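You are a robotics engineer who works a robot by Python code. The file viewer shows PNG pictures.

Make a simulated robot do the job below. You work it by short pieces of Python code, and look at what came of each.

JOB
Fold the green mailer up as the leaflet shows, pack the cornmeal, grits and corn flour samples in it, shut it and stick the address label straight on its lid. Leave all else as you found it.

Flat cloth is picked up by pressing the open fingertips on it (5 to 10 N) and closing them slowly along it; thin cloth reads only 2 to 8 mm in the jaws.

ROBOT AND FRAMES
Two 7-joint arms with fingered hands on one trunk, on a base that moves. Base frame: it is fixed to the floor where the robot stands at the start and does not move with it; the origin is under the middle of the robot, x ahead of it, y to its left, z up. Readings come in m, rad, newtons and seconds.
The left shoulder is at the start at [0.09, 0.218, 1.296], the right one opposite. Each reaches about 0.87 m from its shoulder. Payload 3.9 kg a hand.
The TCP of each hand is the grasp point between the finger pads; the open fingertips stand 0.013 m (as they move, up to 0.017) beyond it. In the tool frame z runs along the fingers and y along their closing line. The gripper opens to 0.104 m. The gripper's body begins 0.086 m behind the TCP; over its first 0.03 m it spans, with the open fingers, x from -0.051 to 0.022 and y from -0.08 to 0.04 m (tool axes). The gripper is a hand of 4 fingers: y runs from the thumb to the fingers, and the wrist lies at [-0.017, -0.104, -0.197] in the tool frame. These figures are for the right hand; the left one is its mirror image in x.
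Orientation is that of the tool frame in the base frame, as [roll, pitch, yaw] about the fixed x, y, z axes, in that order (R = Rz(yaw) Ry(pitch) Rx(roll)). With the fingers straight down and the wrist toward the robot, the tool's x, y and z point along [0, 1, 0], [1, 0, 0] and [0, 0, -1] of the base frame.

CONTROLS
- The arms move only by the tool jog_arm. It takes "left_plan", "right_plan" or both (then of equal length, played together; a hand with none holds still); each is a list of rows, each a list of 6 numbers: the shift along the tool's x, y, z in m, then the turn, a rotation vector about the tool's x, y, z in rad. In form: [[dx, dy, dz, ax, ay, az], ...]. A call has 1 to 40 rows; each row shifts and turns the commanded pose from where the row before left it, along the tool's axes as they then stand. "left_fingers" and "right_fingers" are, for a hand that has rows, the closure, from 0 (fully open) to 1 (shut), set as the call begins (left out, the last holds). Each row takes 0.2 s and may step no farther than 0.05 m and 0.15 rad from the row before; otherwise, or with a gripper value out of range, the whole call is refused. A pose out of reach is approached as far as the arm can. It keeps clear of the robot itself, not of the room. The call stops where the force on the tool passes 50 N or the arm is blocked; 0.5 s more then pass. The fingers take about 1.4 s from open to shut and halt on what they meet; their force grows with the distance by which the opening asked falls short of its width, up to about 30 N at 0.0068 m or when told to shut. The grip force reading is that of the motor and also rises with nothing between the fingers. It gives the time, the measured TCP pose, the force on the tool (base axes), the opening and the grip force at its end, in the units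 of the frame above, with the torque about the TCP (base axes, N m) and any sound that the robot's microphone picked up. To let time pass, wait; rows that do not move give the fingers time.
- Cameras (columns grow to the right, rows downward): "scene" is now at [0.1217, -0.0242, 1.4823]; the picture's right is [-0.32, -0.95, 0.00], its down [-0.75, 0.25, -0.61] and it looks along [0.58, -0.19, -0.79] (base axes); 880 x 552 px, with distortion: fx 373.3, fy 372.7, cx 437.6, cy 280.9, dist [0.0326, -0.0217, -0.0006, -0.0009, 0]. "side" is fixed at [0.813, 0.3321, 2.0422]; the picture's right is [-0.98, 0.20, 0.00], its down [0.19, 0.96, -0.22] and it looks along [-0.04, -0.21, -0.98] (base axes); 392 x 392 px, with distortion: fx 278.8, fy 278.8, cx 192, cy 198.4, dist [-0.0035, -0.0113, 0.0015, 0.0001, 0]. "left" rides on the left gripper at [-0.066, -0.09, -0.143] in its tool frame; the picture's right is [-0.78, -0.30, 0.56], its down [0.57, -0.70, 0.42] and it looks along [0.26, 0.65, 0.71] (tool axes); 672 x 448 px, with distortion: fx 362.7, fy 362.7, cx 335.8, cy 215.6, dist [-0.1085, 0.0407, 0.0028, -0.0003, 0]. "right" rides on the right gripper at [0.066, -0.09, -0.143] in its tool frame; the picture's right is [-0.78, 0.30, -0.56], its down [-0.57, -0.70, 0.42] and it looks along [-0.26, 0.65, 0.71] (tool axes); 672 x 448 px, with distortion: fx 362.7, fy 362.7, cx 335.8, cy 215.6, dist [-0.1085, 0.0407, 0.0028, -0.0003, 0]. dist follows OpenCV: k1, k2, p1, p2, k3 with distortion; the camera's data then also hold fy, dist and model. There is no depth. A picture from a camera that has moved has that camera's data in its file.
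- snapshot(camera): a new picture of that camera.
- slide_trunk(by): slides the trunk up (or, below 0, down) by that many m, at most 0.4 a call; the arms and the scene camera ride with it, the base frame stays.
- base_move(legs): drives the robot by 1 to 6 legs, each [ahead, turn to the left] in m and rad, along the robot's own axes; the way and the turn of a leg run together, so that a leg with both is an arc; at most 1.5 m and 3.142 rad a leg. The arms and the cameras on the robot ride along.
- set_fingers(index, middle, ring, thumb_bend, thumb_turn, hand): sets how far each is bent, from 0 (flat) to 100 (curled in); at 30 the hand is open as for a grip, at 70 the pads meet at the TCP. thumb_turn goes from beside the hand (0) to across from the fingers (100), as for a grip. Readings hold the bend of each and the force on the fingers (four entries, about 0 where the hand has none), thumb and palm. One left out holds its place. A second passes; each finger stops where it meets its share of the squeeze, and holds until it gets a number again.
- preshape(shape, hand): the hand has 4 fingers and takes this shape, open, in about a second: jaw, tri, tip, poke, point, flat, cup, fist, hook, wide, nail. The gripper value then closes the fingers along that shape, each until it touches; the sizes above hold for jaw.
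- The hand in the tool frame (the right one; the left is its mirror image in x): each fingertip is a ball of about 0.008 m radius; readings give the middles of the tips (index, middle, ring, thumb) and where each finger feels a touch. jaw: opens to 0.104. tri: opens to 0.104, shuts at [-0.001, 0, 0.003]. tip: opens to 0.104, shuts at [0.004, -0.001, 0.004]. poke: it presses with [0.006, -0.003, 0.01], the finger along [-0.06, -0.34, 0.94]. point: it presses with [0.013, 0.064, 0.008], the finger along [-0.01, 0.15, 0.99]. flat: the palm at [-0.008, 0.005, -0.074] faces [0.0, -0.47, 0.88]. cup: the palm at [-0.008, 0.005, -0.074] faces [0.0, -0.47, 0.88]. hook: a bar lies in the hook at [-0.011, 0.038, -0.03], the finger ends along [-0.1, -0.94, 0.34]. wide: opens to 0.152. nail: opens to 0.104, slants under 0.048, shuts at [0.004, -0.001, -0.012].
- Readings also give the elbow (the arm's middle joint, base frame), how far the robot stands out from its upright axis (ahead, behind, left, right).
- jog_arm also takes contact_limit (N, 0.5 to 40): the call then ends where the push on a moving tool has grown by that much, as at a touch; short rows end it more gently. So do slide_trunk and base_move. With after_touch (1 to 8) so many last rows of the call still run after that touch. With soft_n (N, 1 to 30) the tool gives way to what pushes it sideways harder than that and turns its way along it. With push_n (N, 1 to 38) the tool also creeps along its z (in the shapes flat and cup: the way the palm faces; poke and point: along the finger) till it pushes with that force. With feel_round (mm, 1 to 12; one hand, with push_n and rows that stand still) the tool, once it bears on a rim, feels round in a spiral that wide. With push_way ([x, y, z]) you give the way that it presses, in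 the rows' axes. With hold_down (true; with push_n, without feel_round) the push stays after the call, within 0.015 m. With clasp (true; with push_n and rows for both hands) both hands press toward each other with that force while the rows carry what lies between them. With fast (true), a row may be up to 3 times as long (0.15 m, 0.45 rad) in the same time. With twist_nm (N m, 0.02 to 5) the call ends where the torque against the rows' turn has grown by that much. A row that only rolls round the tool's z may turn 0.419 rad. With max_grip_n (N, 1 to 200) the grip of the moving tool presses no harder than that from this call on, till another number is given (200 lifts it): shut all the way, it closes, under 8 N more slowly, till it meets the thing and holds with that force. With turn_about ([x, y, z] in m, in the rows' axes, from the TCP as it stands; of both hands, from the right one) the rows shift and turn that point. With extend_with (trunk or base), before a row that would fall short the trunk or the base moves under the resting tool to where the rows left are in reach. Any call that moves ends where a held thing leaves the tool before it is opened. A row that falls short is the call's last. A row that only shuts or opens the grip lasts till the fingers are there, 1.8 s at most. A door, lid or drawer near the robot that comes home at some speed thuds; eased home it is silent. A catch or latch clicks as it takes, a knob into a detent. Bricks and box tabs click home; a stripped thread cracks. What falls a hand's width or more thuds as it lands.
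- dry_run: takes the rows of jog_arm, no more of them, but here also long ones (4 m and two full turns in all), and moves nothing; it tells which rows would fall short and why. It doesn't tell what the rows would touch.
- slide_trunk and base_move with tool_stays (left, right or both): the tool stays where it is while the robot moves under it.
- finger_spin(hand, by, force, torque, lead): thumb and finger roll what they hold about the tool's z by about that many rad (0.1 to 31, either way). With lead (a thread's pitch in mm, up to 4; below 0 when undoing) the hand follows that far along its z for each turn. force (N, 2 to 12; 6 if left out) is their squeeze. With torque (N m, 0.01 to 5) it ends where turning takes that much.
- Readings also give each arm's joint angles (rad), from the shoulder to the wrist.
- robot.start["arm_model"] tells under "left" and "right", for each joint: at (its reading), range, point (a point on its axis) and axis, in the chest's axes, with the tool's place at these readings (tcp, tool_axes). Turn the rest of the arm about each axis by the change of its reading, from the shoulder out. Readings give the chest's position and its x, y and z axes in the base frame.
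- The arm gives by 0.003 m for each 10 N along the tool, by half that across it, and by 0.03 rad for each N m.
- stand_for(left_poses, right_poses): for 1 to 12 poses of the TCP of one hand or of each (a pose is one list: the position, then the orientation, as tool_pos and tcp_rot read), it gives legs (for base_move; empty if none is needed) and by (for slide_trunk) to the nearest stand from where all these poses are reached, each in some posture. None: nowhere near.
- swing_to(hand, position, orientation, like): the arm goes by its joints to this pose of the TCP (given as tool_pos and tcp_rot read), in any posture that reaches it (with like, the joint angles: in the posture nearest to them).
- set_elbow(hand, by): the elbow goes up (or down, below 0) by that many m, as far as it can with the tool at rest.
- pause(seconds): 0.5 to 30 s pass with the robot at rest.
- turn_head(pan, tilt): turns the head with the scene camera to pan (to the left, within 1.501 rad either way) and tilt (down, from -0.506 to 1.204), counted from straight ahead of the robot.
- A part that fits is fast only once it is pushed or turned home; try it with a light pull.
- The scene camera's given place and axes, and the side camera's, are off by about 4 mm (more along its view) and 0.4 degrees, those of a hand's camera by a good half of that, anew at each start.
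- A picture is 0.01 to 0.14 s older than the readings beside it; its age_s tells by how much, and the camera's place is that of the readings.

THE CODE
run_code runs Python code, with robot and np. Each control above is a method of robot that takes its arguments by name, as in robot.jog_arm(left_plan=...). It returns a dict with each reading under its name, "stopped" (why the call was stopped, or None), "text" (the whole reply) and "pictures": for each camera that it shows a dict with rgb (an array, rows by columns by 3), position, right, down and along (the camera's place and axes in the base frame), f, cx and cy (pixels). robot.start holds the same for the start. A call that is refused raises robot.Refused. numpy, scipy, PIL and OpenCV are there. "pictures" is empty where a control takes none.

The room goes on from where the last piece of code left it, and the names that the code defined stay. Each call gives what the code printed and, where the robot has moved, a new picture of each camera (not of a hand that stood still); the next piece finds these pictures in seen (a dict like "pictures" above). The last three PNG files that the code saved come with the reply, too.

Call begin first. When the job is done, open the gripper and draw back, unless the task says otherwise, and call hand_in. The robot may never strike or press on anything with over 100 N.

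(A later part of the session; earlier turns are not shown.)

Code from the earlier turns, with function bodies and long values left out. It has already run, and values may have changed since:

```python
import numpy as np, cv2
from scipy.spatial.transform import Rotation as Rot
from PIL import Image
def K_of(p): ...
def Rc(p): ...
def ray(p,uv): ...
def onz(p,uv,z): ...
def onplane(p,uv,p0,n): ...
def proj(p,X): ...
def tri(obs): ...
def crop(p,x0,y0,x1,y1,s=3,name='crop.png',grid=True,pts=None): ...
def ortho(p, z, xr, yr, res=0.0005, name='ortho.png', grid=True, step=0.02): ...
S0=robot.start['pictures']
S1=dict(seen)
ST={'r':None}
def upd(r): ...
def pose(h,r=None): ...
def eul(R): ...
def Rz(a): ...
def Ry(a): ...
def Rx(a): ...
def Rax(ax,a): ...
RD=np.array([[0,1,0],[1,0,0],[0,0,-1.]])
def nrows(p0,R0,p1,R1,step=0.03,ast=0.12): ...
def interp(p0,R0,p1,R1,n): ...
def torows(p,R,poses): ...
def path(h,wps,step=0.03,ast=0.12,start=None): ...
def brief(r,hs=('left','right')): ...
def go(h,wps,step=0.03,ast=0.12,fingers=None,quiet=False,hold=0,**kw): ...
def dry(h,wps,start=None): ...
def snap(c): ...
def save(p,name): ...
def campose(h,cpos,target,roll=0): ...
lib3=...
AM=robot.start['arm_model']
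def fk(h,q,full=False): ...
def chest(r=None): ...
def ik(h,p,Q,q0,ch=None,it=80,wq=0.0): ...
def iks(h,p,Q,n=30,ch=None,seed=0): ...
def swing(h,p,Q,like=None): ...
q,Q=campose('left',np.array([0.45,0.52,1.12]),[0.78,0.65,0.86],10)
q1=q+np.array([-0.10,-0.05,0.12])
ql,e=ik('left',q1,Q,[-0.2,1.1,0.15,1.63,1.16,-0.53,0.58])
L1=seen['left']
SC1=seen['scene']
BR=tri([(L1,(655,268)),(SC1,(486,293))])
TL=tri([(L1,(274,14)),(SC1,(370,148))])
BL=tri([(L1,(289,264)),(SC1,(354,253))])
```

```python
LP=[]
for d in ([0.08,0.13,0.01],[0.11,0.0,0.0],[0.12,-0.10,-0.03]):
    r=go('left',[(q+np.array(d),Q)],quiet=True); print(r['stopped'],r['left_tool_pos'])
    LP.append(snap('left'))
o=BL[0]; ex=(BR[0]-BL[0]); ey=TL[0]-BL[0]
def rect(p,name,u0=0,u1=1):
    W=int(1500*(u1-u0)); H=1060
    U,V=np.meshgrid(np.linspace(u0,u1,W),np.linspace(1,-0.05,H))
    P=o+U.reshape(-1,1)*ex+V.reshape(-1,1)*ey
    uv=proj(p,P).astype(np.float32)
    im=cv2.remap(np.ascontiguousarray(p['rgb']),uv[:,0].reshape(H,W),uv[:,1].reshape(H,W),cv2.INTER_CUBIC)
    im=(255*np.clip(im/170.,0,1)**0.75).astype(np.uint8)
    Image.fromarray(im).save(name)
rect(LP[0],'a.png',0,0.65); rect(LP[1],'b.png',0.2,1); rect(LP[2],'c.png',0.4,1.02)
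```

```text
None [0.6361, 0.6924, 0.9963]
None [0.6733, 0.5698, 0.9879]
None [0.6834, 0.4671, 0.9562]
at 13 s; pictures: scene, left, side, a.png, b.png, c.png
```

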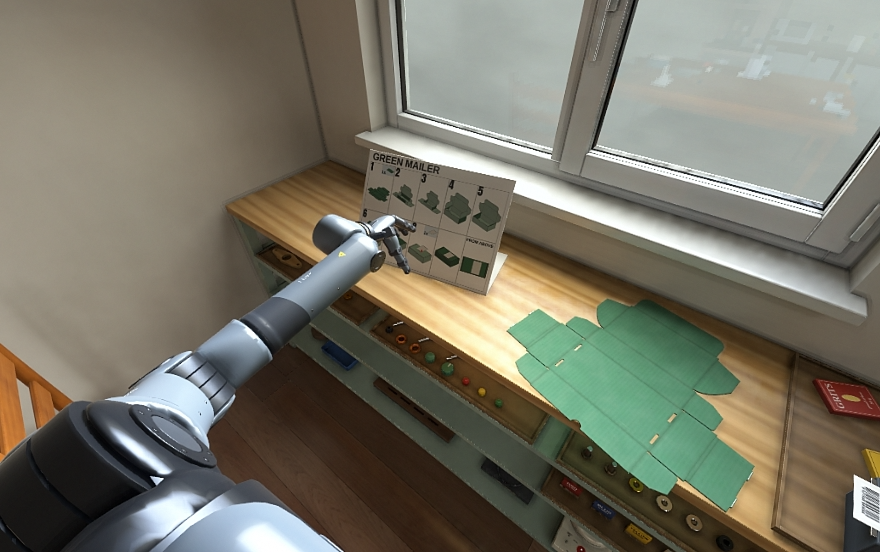

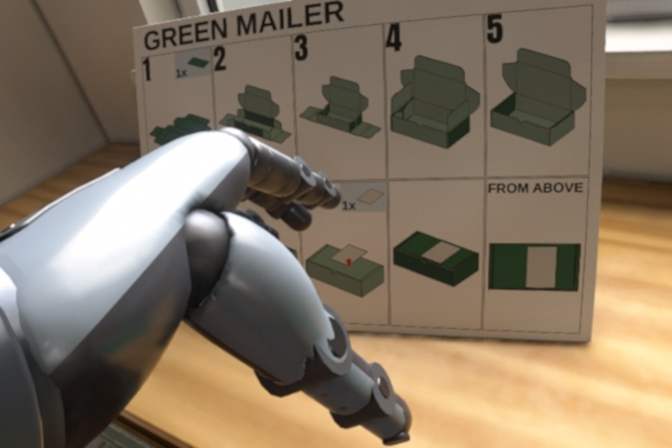

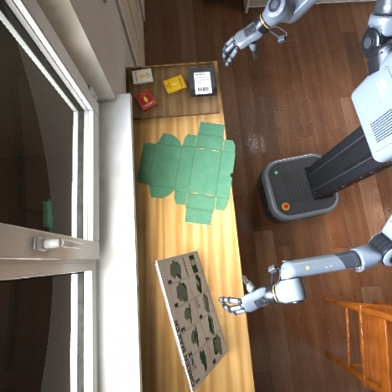

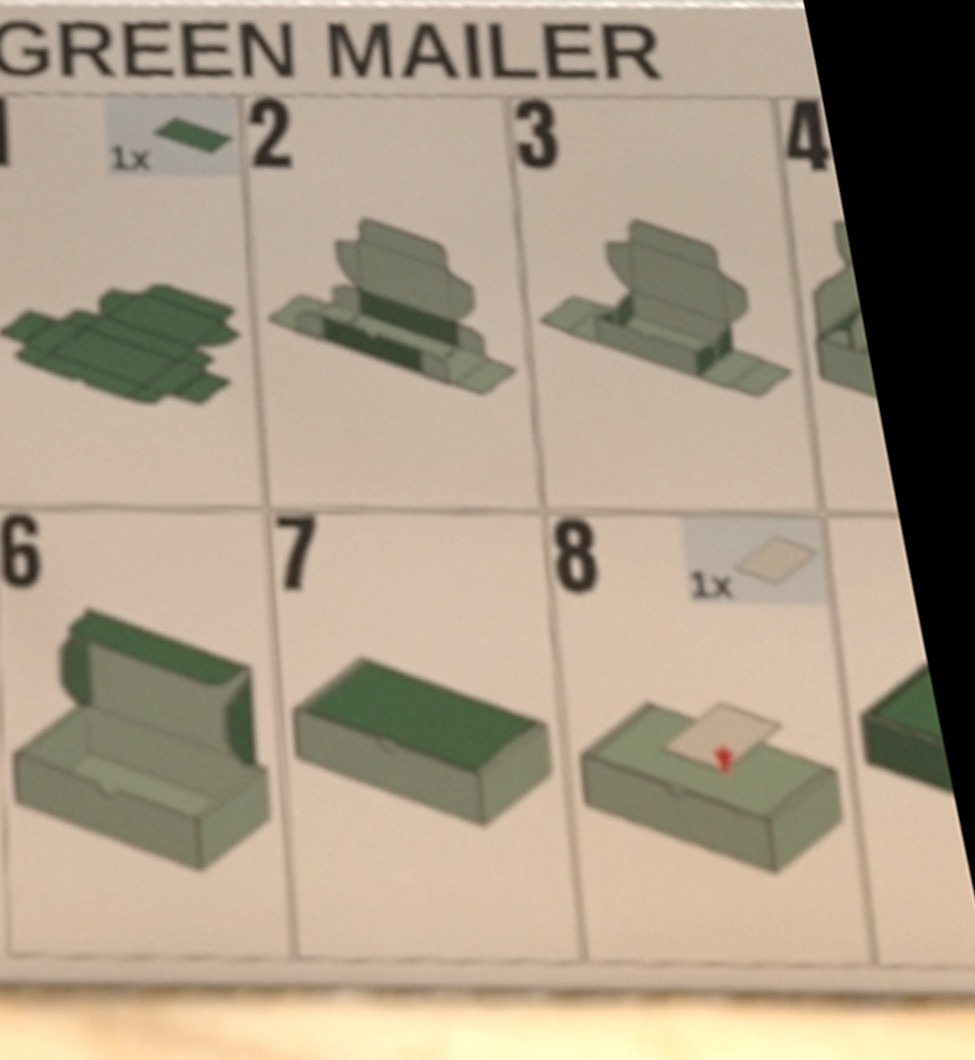

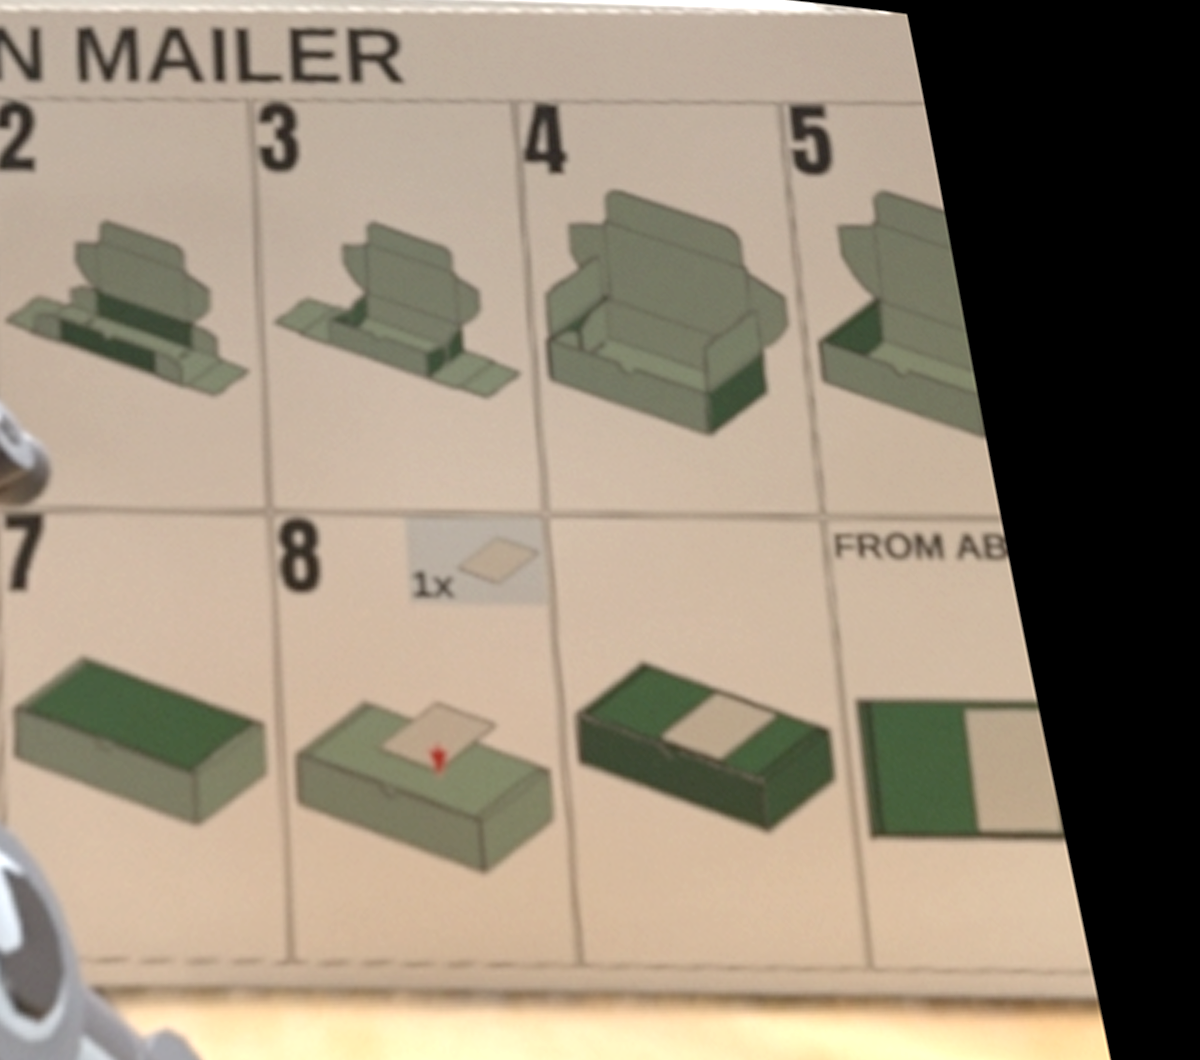

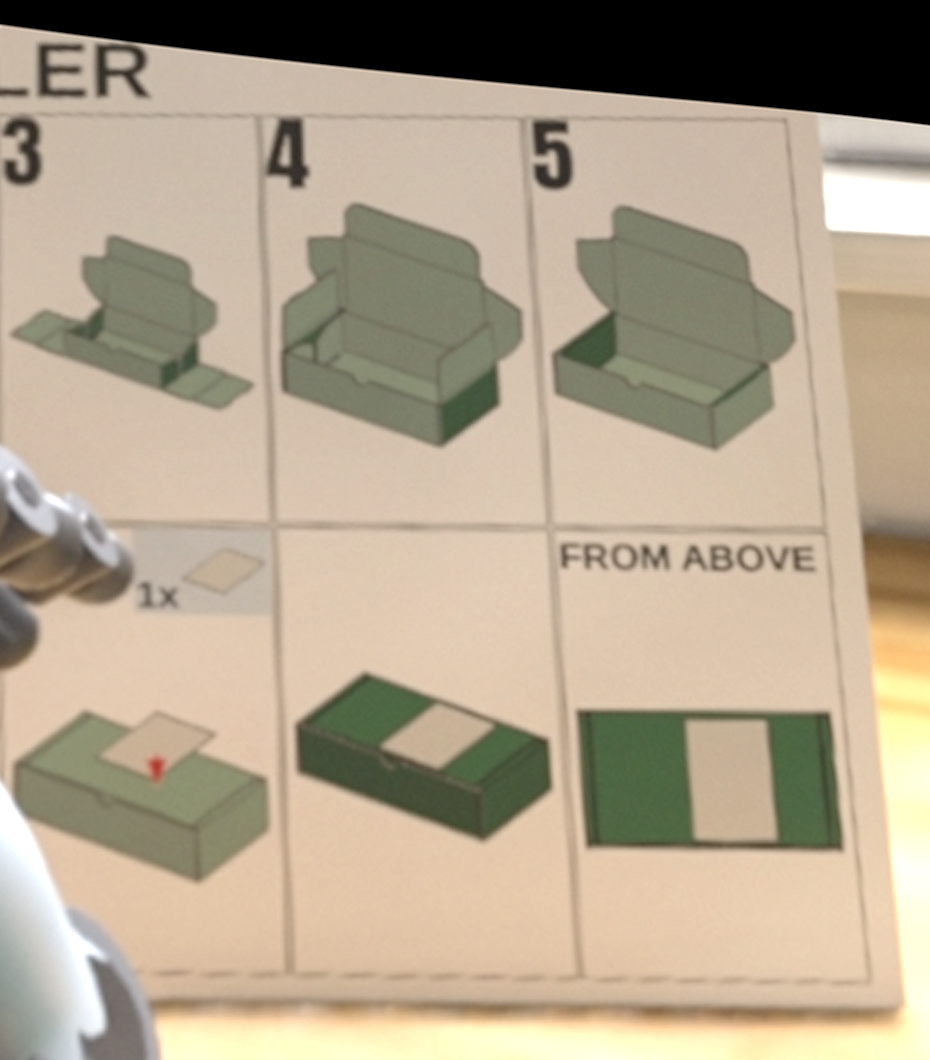

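```python
r=go('left',[([0.55,0.42,1.05],Q)],quiet=True)
r=upd(robot.turn_head(pan=-0.1,tilt=0.95))
CAL=[]
def look(h,cpos,target,roll=0,show=True):
    q,Q=campose(h,np.array(cpos,float),target,roll)
    d=dry(h,[(q,Q)]); print(q,d['text'].split('\n')[0])
    return q,Q
for c,t,ro in [([0.52,0.10,1.20],[0.72,0.10,0.8],0),([0.52,0.10,1.20],[0.72,0.10,0.8],30),([0.55,0.15,1.15],[0.75,0.10,0.8],0),([0.6,0.25,1.1],[0.8,0.1,0.8],0)]:
    q,Q=look('left',c,t,ro); print(Q)
```

```text
[0.5679 0.0983 1.025 ] every row is in reach
[[-0.3936  0.9174 -0.0605]
 [ 0.776   0.2962 -0.5567]
 [-0.4929 -0.2661 -0.8285]]
[0.5714 0.1162 1.0268] every row is in reach
[[ 0.0221  0.9658 -0.2586]
 [ 0.9583 -0.0943 -0.2698]
 [-0.2851 -0.2419 -0.9275]]
[0.6076 0.1338 0.9788] every row is in reach
[[-0.1599  0.9774 -0.1384]
 [ 0.8399  0.0609 -0.5393]
 [-0.5187 -0.2025 -0.8307]]
[0.6683 0.1966 0.9407] every row is in reach
[[ 0.2495  0.9409 -0.2293]
 [ 0.783  -0.3354 -0.5239]
 [-0.5699 -0.0489 -0.8203]]
at 16 s; pictures: scene, left, side
```

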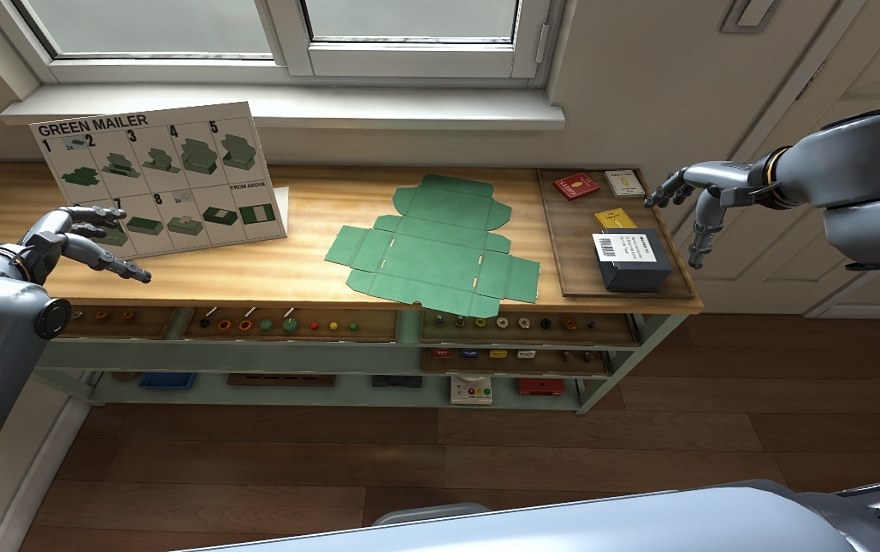

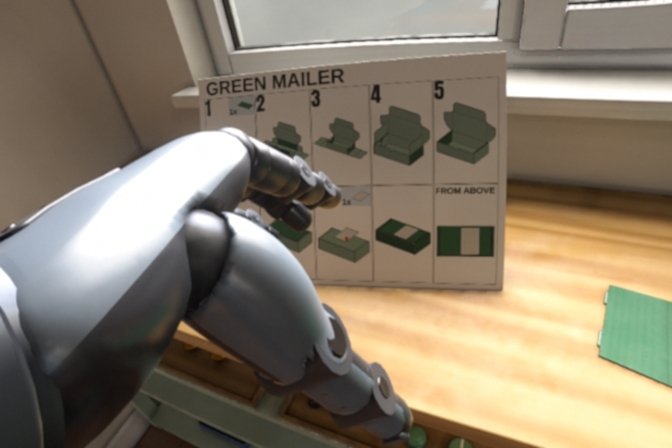

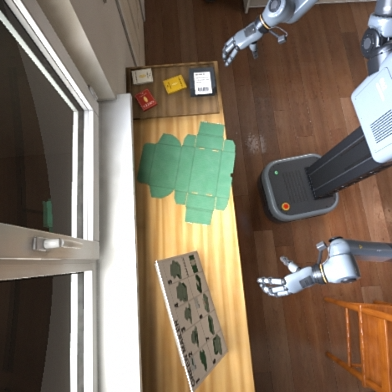

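```python
SC2=seen['scene']
CL=[]
for c,t,ro in [([0.52,0.12,1.22],[0.72,0.15,0.8],10),([0.56,0.12,1.07],[0.72,0.14,0.8],20),([0.50,-0.08,1.10],[0.66,-0.03,0.8],20),([0.62,-0.02,1.12],[0.80,0.0,0.8],20)]:
    q,Q=look('left',c,t,ro)
    r=go('left',[(q,Q)],quiet=True,hold=2); print(r['stopped'],r['left_tool_pos'],r['left_joint angles'])
    CL.append(snap('left'))
for i in range(3): save(CL[i],'abc'[i]+'.png')
```

```text
[0.5644 0.1311 1.0445] every row is in reach
None [0.5677, 0.1332, 1.047] [0.461, 0.763, -0.452, 2.101, 0.745, -1.497, 1.386]
[0.6204 0.1381 0.8999] every row is in reach
None [0.6204, 0.1363, 0.8987] [0.454, 0.658, -0.654, 1.688, 0.599, -1.077, 1.079]
[ 0.5515 -0.0529  0.9282] every row is in reach
None [0.549, -0.0529, 0.9272] [0.518, 0.297, -0.894, 1.759, 0.178, -1.414, 1.588]
[ 0.6767 -0.0032  0.9485] every row is in reach
None [0.6789, -0.0045, 0.9484] [0.794, 0.333, -0.745, 1.351, 0.553, -1.182, 1.169]
at 24 s; pictures: scene, left, side, a.png, b.png, c.png
```

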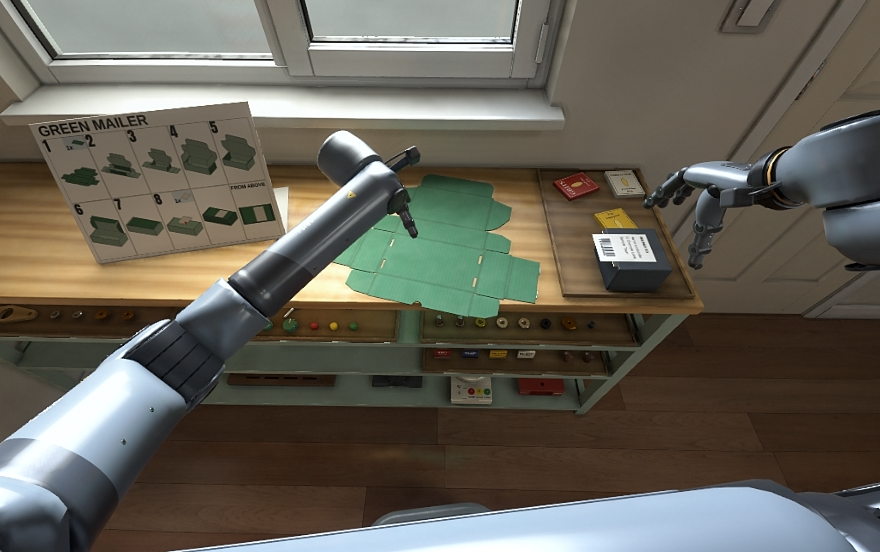

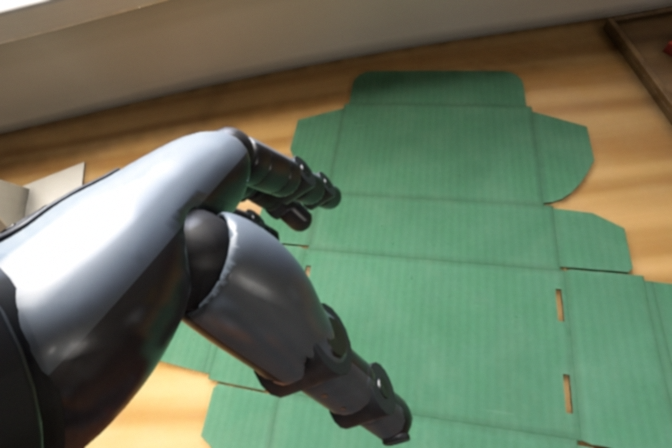

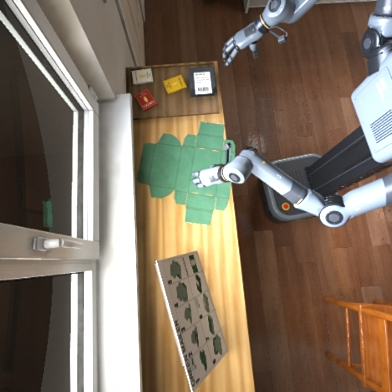

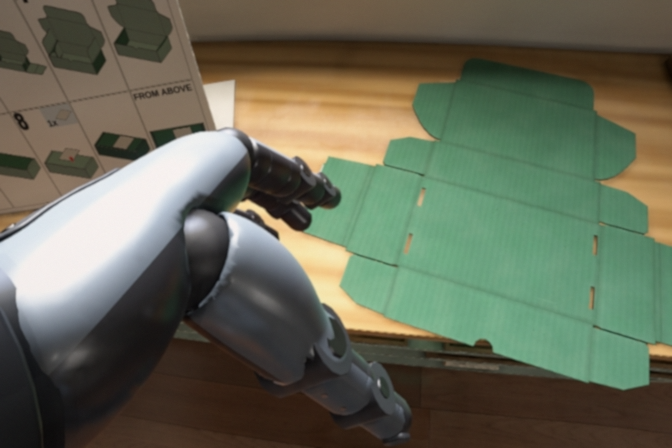

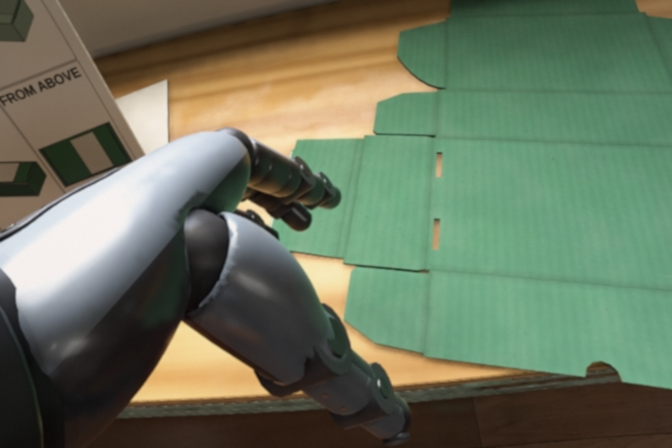

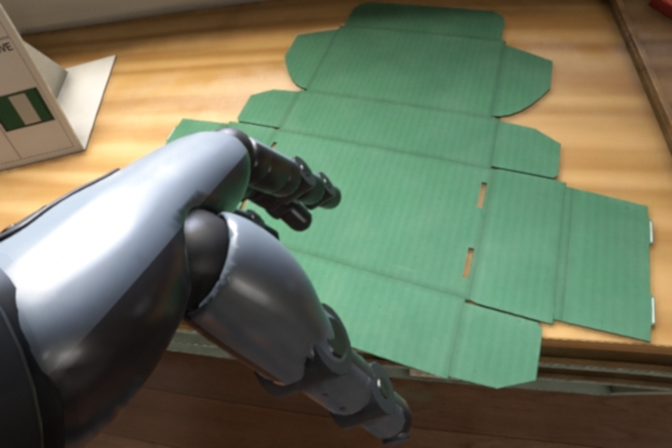

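```python
r=go('left',[([0.55,0.25,1.05],RD)],quiet=True)
q,Q=campose('right',np.array([0.52,-0.25,1.22]),[0.70,-0.28,0.8],-20)
for o_ in iks('right',q,Q)[:10]: print(o_)
print(dry('right',[(q,Q)])['text'])
```

```text
(np.float64(0.5422934101723835), array([ 1.2704,  1.5807, -1.5074,  1.6977, -1.312 ,  0.7697, -2.4597]), array([ 0.1968, -0.4847,  1.3421]))
(np.float64(0.5026220185888102), array([ 0.3655,  1.0167, -0.1077,  1.6658, -1.9604,  1.403 , -2.4993]), array([ 0.1841, -0.4597,  1.149 ]))
(np.float64(0.49476870472758394), array([ 1.5972,  1.5709, -1.9141,  1.703 , -1.1939,  0.6693, -2.5072]), array([ 0.2034, -0.4751,  1.3712]))
(np.float64(0.4915620797450573), array([ 0.3474,  1.1174, -0.2844,  2.0217,  1.1458, -1.3375,  1.0286]), array([ 0.1737, -0.4727,  1.1665]))
(np.float64(0.4888556080368711), array([ 0.3579,  0.9778, -0.0727,  1.6677, -1.9945,  1.4337, -2.5131]), array([ 0.1849, -0.4541,  1.1401]))
(np.float64(0.480969217477075), array([ 0.4103,  1.2683, -0.4111,  2.0323,  1.2366, -1.2081,  1.0784]), array([ 0.1729, -0.4877,  1.2069]))
(np.float64(0.4609434400721817), array([ 0.3096,  0.8493, -0.1264,  2.0033,  0.9731, -1.5462,  0.9196]), array([ 0.1806, -0.4315,  1.1056]))
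(np.float64(0.43611463237345305), array([ 1.5425,  1.6122, -1.7926,  2.0772,  1.5091, -0.6898,  1.1887]), array([ 0.1927, -0.4801,  1.3691]))
(np.float64(0.42947249358886896), array([ 0.3418,  0.8318,  0.0475,  1.6786, -2.1239,  1.544 , -2.5725]), array([ 0.1887, -0.4304,  1.1093]))
(np.float64(0.4138851477937151), array([ 0.3403,  0.7979,  0.0739,  1.6823, -2.1548,  1.5686, -2.5881]), array([ 0.1898, -0.4243,  1.1027]))
every row is in reach
right fingertips at the last pose, as now bent (base frame): [[0.615, -0.266, 1.027], [0.609, -0.287, 1.018], [0.603, -0.31, 1.013], [0.501, -0.255, 1.059]]
at 27 s; pictures: scene, left, side
```

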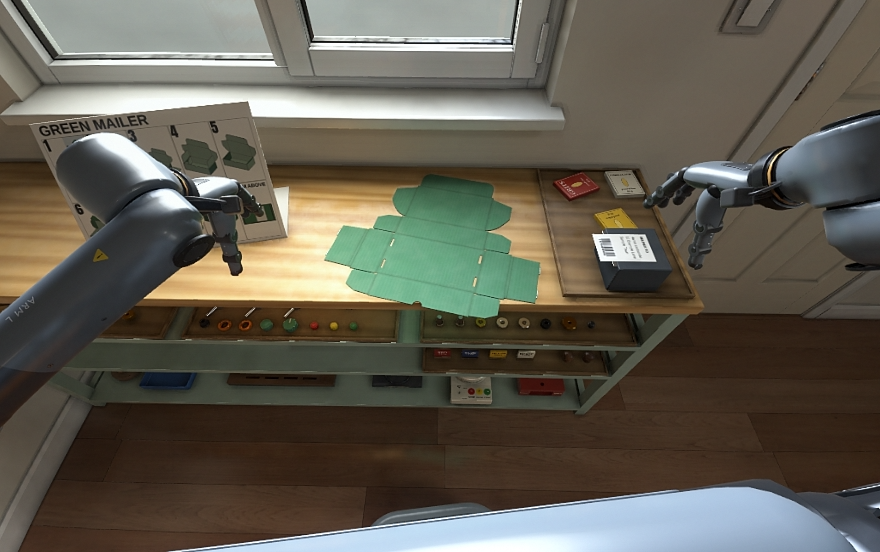

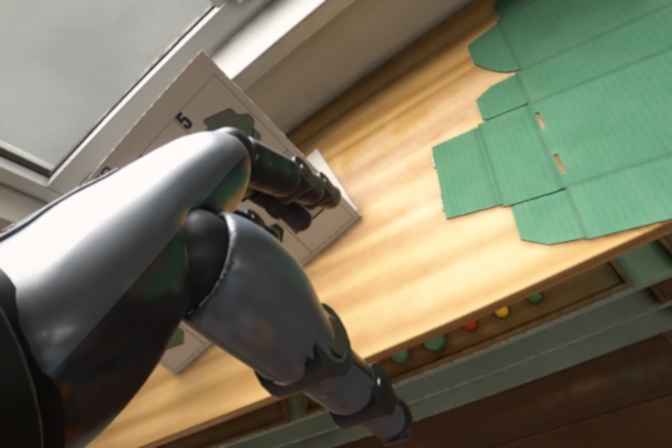

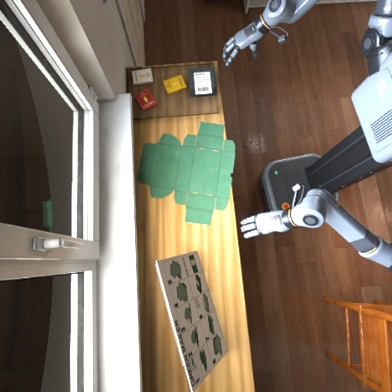

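```python
CR=[]
for c,t,ro in [([0.52,-0.25,1.22],[0.70,-0.28,0.8],-20),([0.50,-0.16,1.10],[0.66,-0.22,0.8],-20),([0.56,0.0,1.12],[0.72,-0.05,0.8],-20),([0.55,-0.42,1.20],[0.72,-0.60,0.8],-10)]:
    q,Q=look('right',c,t,ro)
    r=go('right',[(q,Q)],quiet=True,hold=2); print(r['stopped'],r['right_tool_pos'],r['right_joint angles'])
    CR.append(snap('right'))
for i in range(3): save(CR[i],'abc'[i]+'.png')
```

```text
[ 0.5575 -0.2671  1.0433] every row is in reach
None [0.5576, -0.2663, 1.0415] [-0.916, 2.47, 0.592, 1.918, 2.005, -0.421, 0.993]
[ 0.5511 -0.1906  0.9286] right hand would fall short: row 1 (row 1: joint 1, 2 at its end (1 is at the shoulder); short by 0.049 m and 0.07 rad; another posture of the arm reaches the last pose; with extend_with the robot looks for a place from which the rows are in reach)
None [0.5526, -0.2172, 0.9699] [-1.171, 2.557, 0.581, 1.972, 0.82, -0.271, 2.192]
[ 0.6069 -0.0259  0.9467] right hand would fall short: row 1 (row 1: joint 1, 2 at its end (1 is at the shoulder); short by 0.198 m and 0.017 rad; another posture of the arm reaches the last pose; with extend_with the robot looks for a place from which the rows are in reach)
None [0.5527, -0.2161, 0.9709] [-1.169, 2.559, 0.585, 1.974, 0.826, -0.272, 2.192]
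[ 0.5903 -0.4695  1.0302] every row is in reach
None [0.5887, -0.4708, 1.031] [-0.958, 2.26, 0.326, 1.806, 1.052, -0.368, 2.246]
at 33 s; pictures: scene, right, side, a.png, b.png, c.png
```

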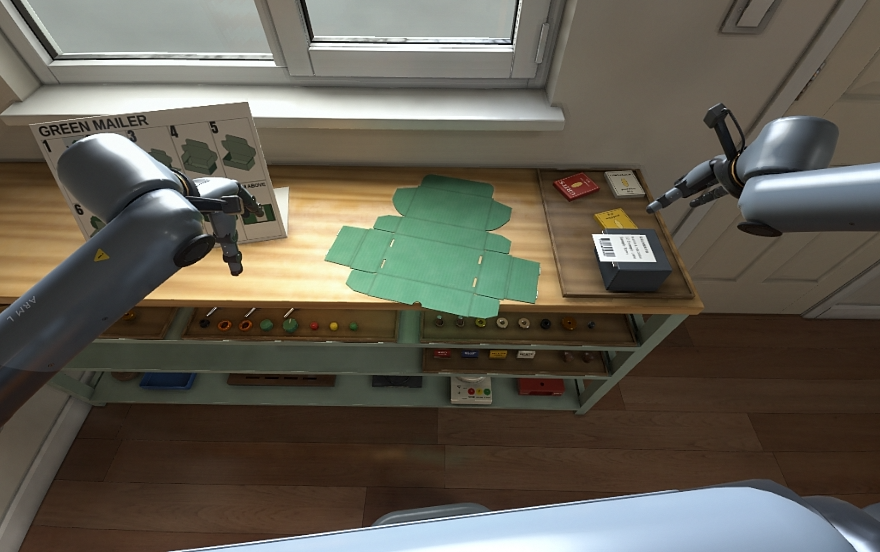

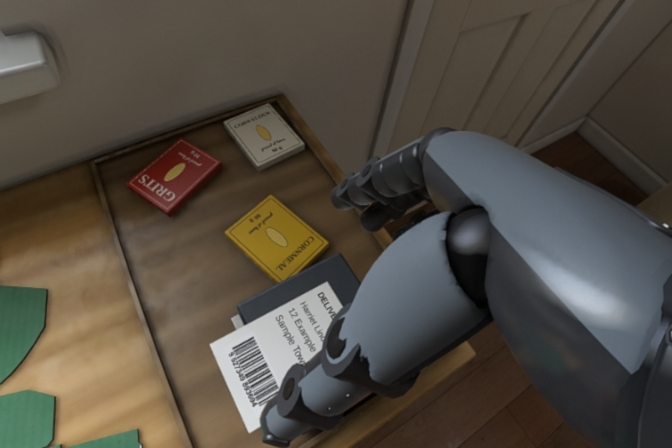

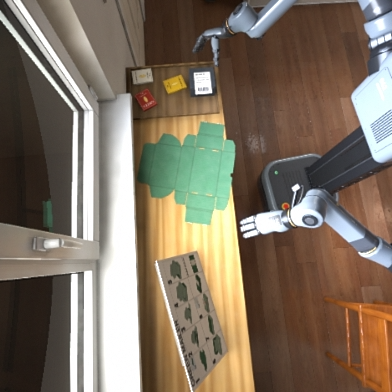

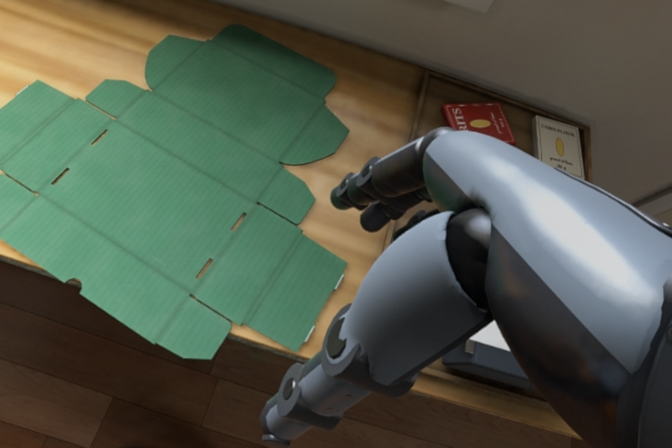

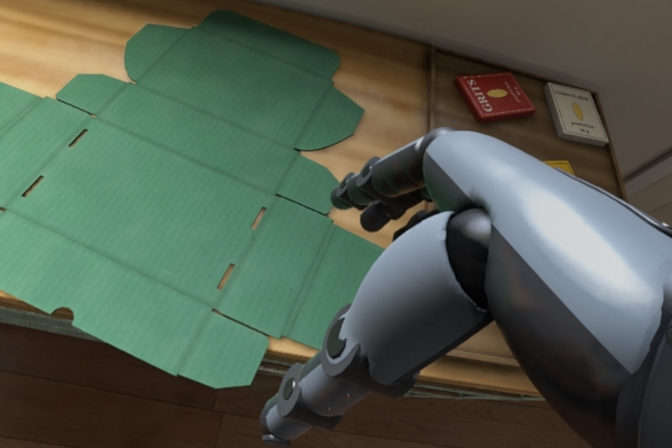

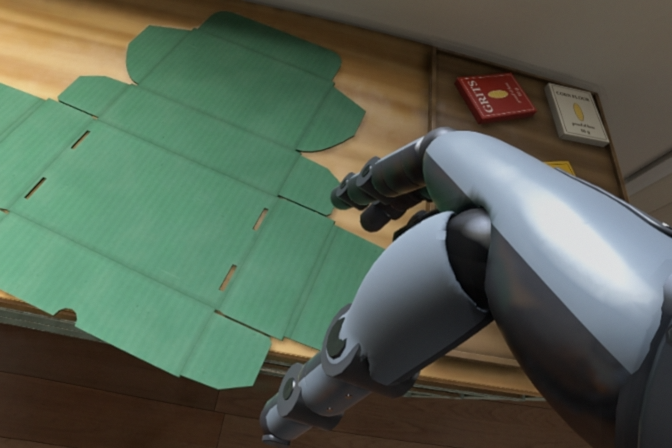

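```python
r=go('right',[([0.48,-0.40,1.10],RD)],quiet=True)
print(r['right_joint angles'],r['left_joint angles'],r['left_elbow'])
qq,e=ik('right',[0.48,-0.36,1.08],RD,[0.3,1.2,-0.4,2.0,1.2,-1.2,1.08]); print(qq,e)
r=swing('right',[0.48,-0.36,1.08],RD,qq)
```

```text
[-0.62, 1.55, 0.541, 2.279, 1.189, -0.967, 0.658] [0.307, 1.054, -0.389, 2.217, 0.66, -1.374, 0.843] [0.1701, 0.4627, 1.1472]
[-0.4584  1.5538  0.3146  2.3495  1.0453 -0.9807  0.8015] 2.8510900234371677e-06
t 37.0 stopped: None
 right pos [0.4789, -0.3601, 1.0811] rot [3.141, 0.001, 1.574] F [-0.5, 0.5, 0.3] T [0.02, 0.03, -0.01] gap 0.1038 ff [0.0, 0.1, 0.0, 0.0, 0.1, 0.0]
[-0.438, 1.539, 0.318, 2.349, 1.059, -1.007, 0.784] [0.0516, -0.5117, 1.2777]
at 37 s; pictures: scene, right, side
```

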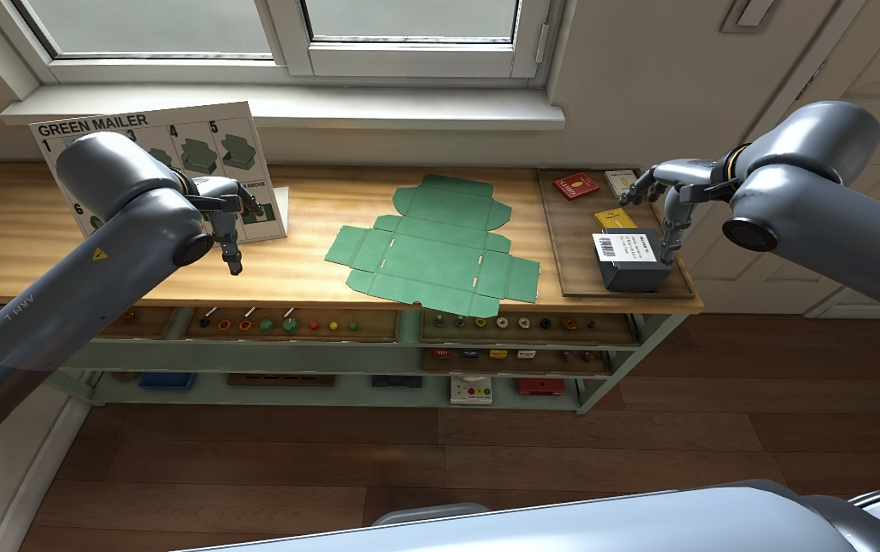

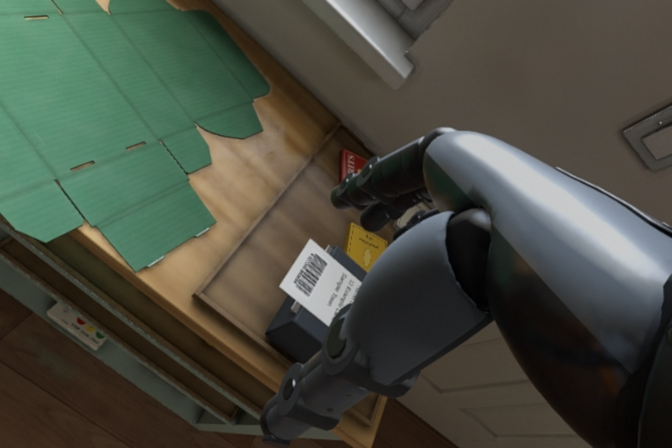

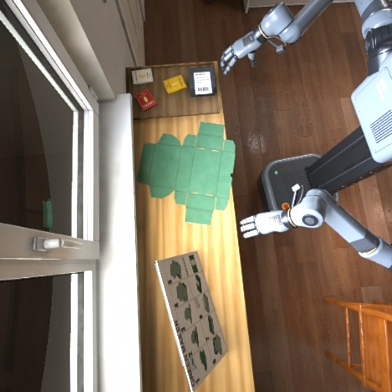

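```python
from scipy.optimize import least_squares
CR.append(seen['right']); CL.append(S0['left']); CR.append(S0['right'])
views=[('left',p) for p in CL]+[('right',p) for p in CR]+[('scene',S0['scene']),('scene',S1['scene']),('scene',SC2),('side',seen['side'])]
XR=(0.47,1.03); YR=(-0.35,0.25); RES=0.0005
def green(im):
    f=im.astype(np.float32)+3; return (f[...,1]-f[...,0])/(f.sum(2))
O=[ortho(p,0.80,XR,YR,RES,None,False) for h,p in views]
ref=green(O[-2])
gm=cv2.GaussianBlur(np.clip(ref,-0.05,0.1),(0,0),2)
pts=cv2.goodFeaturesToTrack(gm,60,0.02,25,blockSize=15)[:,0]
pts=np.array([q for q in pts if (ref[max(0,int(q[1])-15):int(q[1])+15,max(0,int(q[0])-15):int(q[0])+15]>0.08).mean()>0.1 and 60<q[0]<ref.shape[1]-60 and 60<q[1]<ref.shape[0]-60]).astype(int)
obs=[]
for vi,im in enumerate(O):
    g=np.clip(green(im),-0.05,0.1); rf=np.clip(ref,-0.05,0.1)
    for k,(j,i) in enumerate(pts):
        t=rf[i-24:i+25,j-24:j+25]; w=g[i-58:i+59,j-58:j+59]
        m=cv2.matchTemplate(w,t,cv2.TM_CCOEFF_NORMED); _,mx,_,(a,b)=cv2.minMaxLoc(m)
        if mx<0.9 or a in(0,m.shape[1]-1) or b in (0,m.shape[0]-1): continue
        pa=im[i-34+b-24:i-34+b+25,j-34+a-24:j-34+a+25]
        if (pa.sum(2)<5).any(): continue
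        da=0.5*(m[b,a-1]-m[b,a+1])/(m[b,a-1]-2*m[b,a]+m[b,a+1]); db=0.5*(m[b-1,a]-m[b+1,a])/(m[b-1,a]-2*m[b,a]+m[b+1,a])
        X=np.array([XR[1]-(i-34+b+db)*RES,YR[1]-(j-34+a+da)*RES,0.80])
        obs.append((vi,k,proj(views[vi][1],X)[0]))
print(len(pts),len(obs),np.bincount([o_[0] for o_ in obs]))
names=['left','right','scene','side']
def corr(p,c):
    C=Rc(p).T; Cn=C@Rot.from_rotvec(c[3:]).as_matrix(); d=dict(p)
    d['position']=np.array(p['position'])+C@c[:3]; d['right'],d['down'],d['along']=Cn.T; return d
P0=np.array([[XR[1]-i*RES,YR[1]-j*RES] for j,i in pts])
ov=np.array([o_[0] for o_ in obs]); ok=np.array([o_[1] for o_ in obs]); ouv=np.array([o_[2] for o_ in obs])
def res(x):
    c=x[:24].reshape(4,6); z=x[24]; P=np.c_[x[25:].reshape(-1,2),np.full(len(P0),z)]; out=[]
    for vi,(h,p) in enumerate(views):
        s=ov==vi
        if s.any(): out.append((proj(corr(p,c[names.index(h)]),P[ok[s]])-ouv[s]).ravel()/0.6)
    sg=np.array([[.0025]*3+[.0045]*3]*2+[[.004,.004,.006]+[.007]*3]*2)
    return np.concatenate(out+[(c/sg).ravel()*2])
sol=least_squares(res,np.r_[np.zeros(24),0.8,P0.ravel()],loss='soft_l1',x_scale=0.001)
CC=dict(zip(names,sol.x[:24].reshape(4,6))); print(CC,sol.x[24])
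rr=res(sol.x)[:-24].reshape(-1,2)*0.6; 
for vi in range(len(views)):
    if (ov==vi).any(): print(views[vi][0],np.round(rr[ov==vi].mean(0),2),np.round(rr[ov==vi].std(0),2))
```

```text
49 424 [37 19 22 14 28 37 23 24  2 22 17 49 47 49 34]
{'left': array([-0.0007, -0.0008,  0.0002, -0.0038,  0.0016,  0.    ]), 'right': array([ 0.0027, -0.0001,  0.0011, -0.0002, -0.0009, -0.0005]), 'scene': array([ 0.0032, -0.0016, -0.0076,  0.0062,  0.0021,  0.005 ]), 'side': array([ 0.0007,  0.0009, -0.0022, -0.0019,  0.0019, -0.0003])} 0.8046942389910433
left [-0.34 -0.11] [1.64 0.61]
left [ 0.03 -0.57] [5.24 0.83]
left [ 0.82 -0.81] [2.02 3.67]
left [1.15 1.08] [2.84 0.98]
left [-0.07 -0.04] [0.82 1.  ]
right [-0.4   0.05] [1.   0.75]
right [ 0.2  -0.16] [0.41 0.46]
right [-0.07  0.2 ] [3.1 1.5]
right [-0.11 -0.3 ] [0.16 0.23]
right [-0.19  0.11] [0.28 0.22]
right [ 0.22 -0.38] [0.38 0.2 ]
scene [-0.25 -0.06] [1.84 0.3 ]
scene [0.46 0.4 ] [2.21 1.53]
scene [-0.05 -0.1 ] [1.51 0.33]
side [-0.01 -0.05] [0.45 0.63]
at 37 s; pictures: none, as the robot has not moved
```

```python
for th in (3,1.5,1.0):
    keep=np.linalg.norm(rr,axis=1)<th
    ov,ok,ouv=ov[keep],ok[keep],ouv[keep]
    sol=least_squares(res,sol.x,loss='soft_l1',x_scale=0.001)
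    rr=res(sol.x)[:-24].reshape(-1,2)*0.6
CC=dict(zip(names,sol.x[:24].reshape(4,6))); print(CC,sol.x[24],len(ov))
for vi in range(len(views)):
    if (ov==vi).any(): print(views[vi][0],(ov==vi).sum(),np.round(rr[ov==vi].mean(0),2),np.round(rr[ov==vi].std(0),2))
ZB=sol.x[24]
def C(name,p=None): return corr(p if p is not None else seen[name],CC[name])
def orthoF(p,o,ex,ey,ur,vr,res=0.0005,name='a.png',step=0.02,gain=1.0,lines=False):
    # picture right = ex (u), up = ey (v)
    us=np.arange(ur[0],ur[1],res); vs=np.arange(vr[1],vr[0],-res)
    U,V=np.meshgrid(us,vs); P=np.array(o)+U.reshape(-1,1)*np.array(ex)+V.reshape(-1,1)*np.array(ey)
    uv=proj(p,P).astype(np.float32); Yc=(P-np.array(p['position']))@Rc(p).T
    uv[(Yc[:,2]<=0.01)|(np.hypot(Yc[:,0],Yc[:,1])/np.maximum(Yc[:,2],1e-6)>1.5)]=-10
    im=cv2.remap(np.ascontiguousarray(p['rgb']),uv[:,0].reshape(U.shape),uv[:,1].reshape(U.shape),cv2.INTER_CUBIC)
    im=np.clip(im*gain,0,255).astype(np.uint8)
    if step:
        for v in np.arange(np.ceil(vr[0]/step)*step,vr[1],step):
            i=int(round((vr[1]-v)/res)); cv2.line(im,(0,i),(8,i),(255,255,0),1); cv2.putText(im,'%d'%round(v*1000),(10,i+4),0,0.36,(255,255,0),1)
        for u in np.arange(np.ceil(ur[0]/step)*step,ur[1],step):
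            j=int(round((u-ur[0])/res)); cv2.line(im,(j,0),(j,8),(255,255,0),1); cv2.putText(im,'%d'%round(u*1000),(j-12,20),0,0.33,(255,255,0),1)
    if name: Image.fromarray(im).save(name)
    return im
cs={k:onz(C('right',CR[0]),uv,ZB) for k,uv in dict(LB=(99,137),LF=(60,177),RB=(239,222),RF=(205,268)).items()}; print(cs)
o=sum(cs.values())/4; ex=cs['RB']+cs['RF']-cs['LB']-cs['LF']; ex/=np.linalg.norm(ex); ey=np.cross([0,0,1],ex); print(o,ex,ey,np.degrees(np.arctan2(ey[1],ey[0])))
orthoF(C('right',CR[0]),o,ex,ey,(-0.27,0.27),(-0.14,0.31),0.0005,'a.png',gain=1.5)
orthoF(C('left',CL[2]),o,ex,ey,(0.0,0.27),(-0.14,0.14),0.00025,'b.png',step=0.01,gain=1.3)
orthoF(C('left',CL[3]),o,ex,ey,(-0.0,0.27),(0.04,0.31),0.00025,'c.png',step=0.01,gain=1.5)
```

```text
{'left': array([-0.0006, -0.0008,  0.0002, -0.0033,  0.0014,  0.0004]), 'right': array([ 0.0025, -0.0004,  0.0008, -0.0005, -0.0004, -0.0004]), 'scene': array([ 0.0029, -0.0011, -0.0073,  0.0069,  0.0024,  0.0049]), 'side': array([ 0.0005,  0.001 , -0.0032, -0.002 ,  0.0018,  0.0006])} 0.804765777250345 357
left 32 [-0.02 -0.08] [0.38 0.3 ]
left 11 [-0.4 -0.3] [0.25 0.2 ]
left 20 [0.25 0.02] [0.32 0.32]
left 8 [0.12 0.5 ] [0.23 0.09]
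left 25 [-0.02  0.13] [0.24 0.27]
right 30 [-0.39 -0.02] [0.41 0.23]
right 21 [ 0.27 -0.17] [0.39 0.33]
right 15 [0.33 0.37] [0.18 0.17]
right 2 [-0.02 -0.24] [0.17 0.21]
right 22 [-0.17  0.15] [0.29 0.23]
right 16 [ 0.13 -0.32] [0.23 0.19]
scene 45 [-0.04 -0.03] [0.24 0.15]
scene 37 [-0.01  0.07] [0.2 0.2]
scene 43 [ 0.05 -0.03] [0.29 0.17]
side 30 [-0.    0.01] [0.36 0.37]
{'LB': array([0.7402, 0.0399, 0.8048]), 'LF': array([0.6756, 0.0621, 0.8048]), 'RB': array([ 0.6644, -0.1672,  0.8048]), 'RF': array([ 0.6022, -0.144 ,  0.8048])}
[ 0.6706 -0.0523  0.8048] [-0.3397 -0.9405  0.    ] [ 0.9405 -0.3397  0.    ] -19.85928641509504
at 37 s; pictures: a.png, b.png, c.png
```

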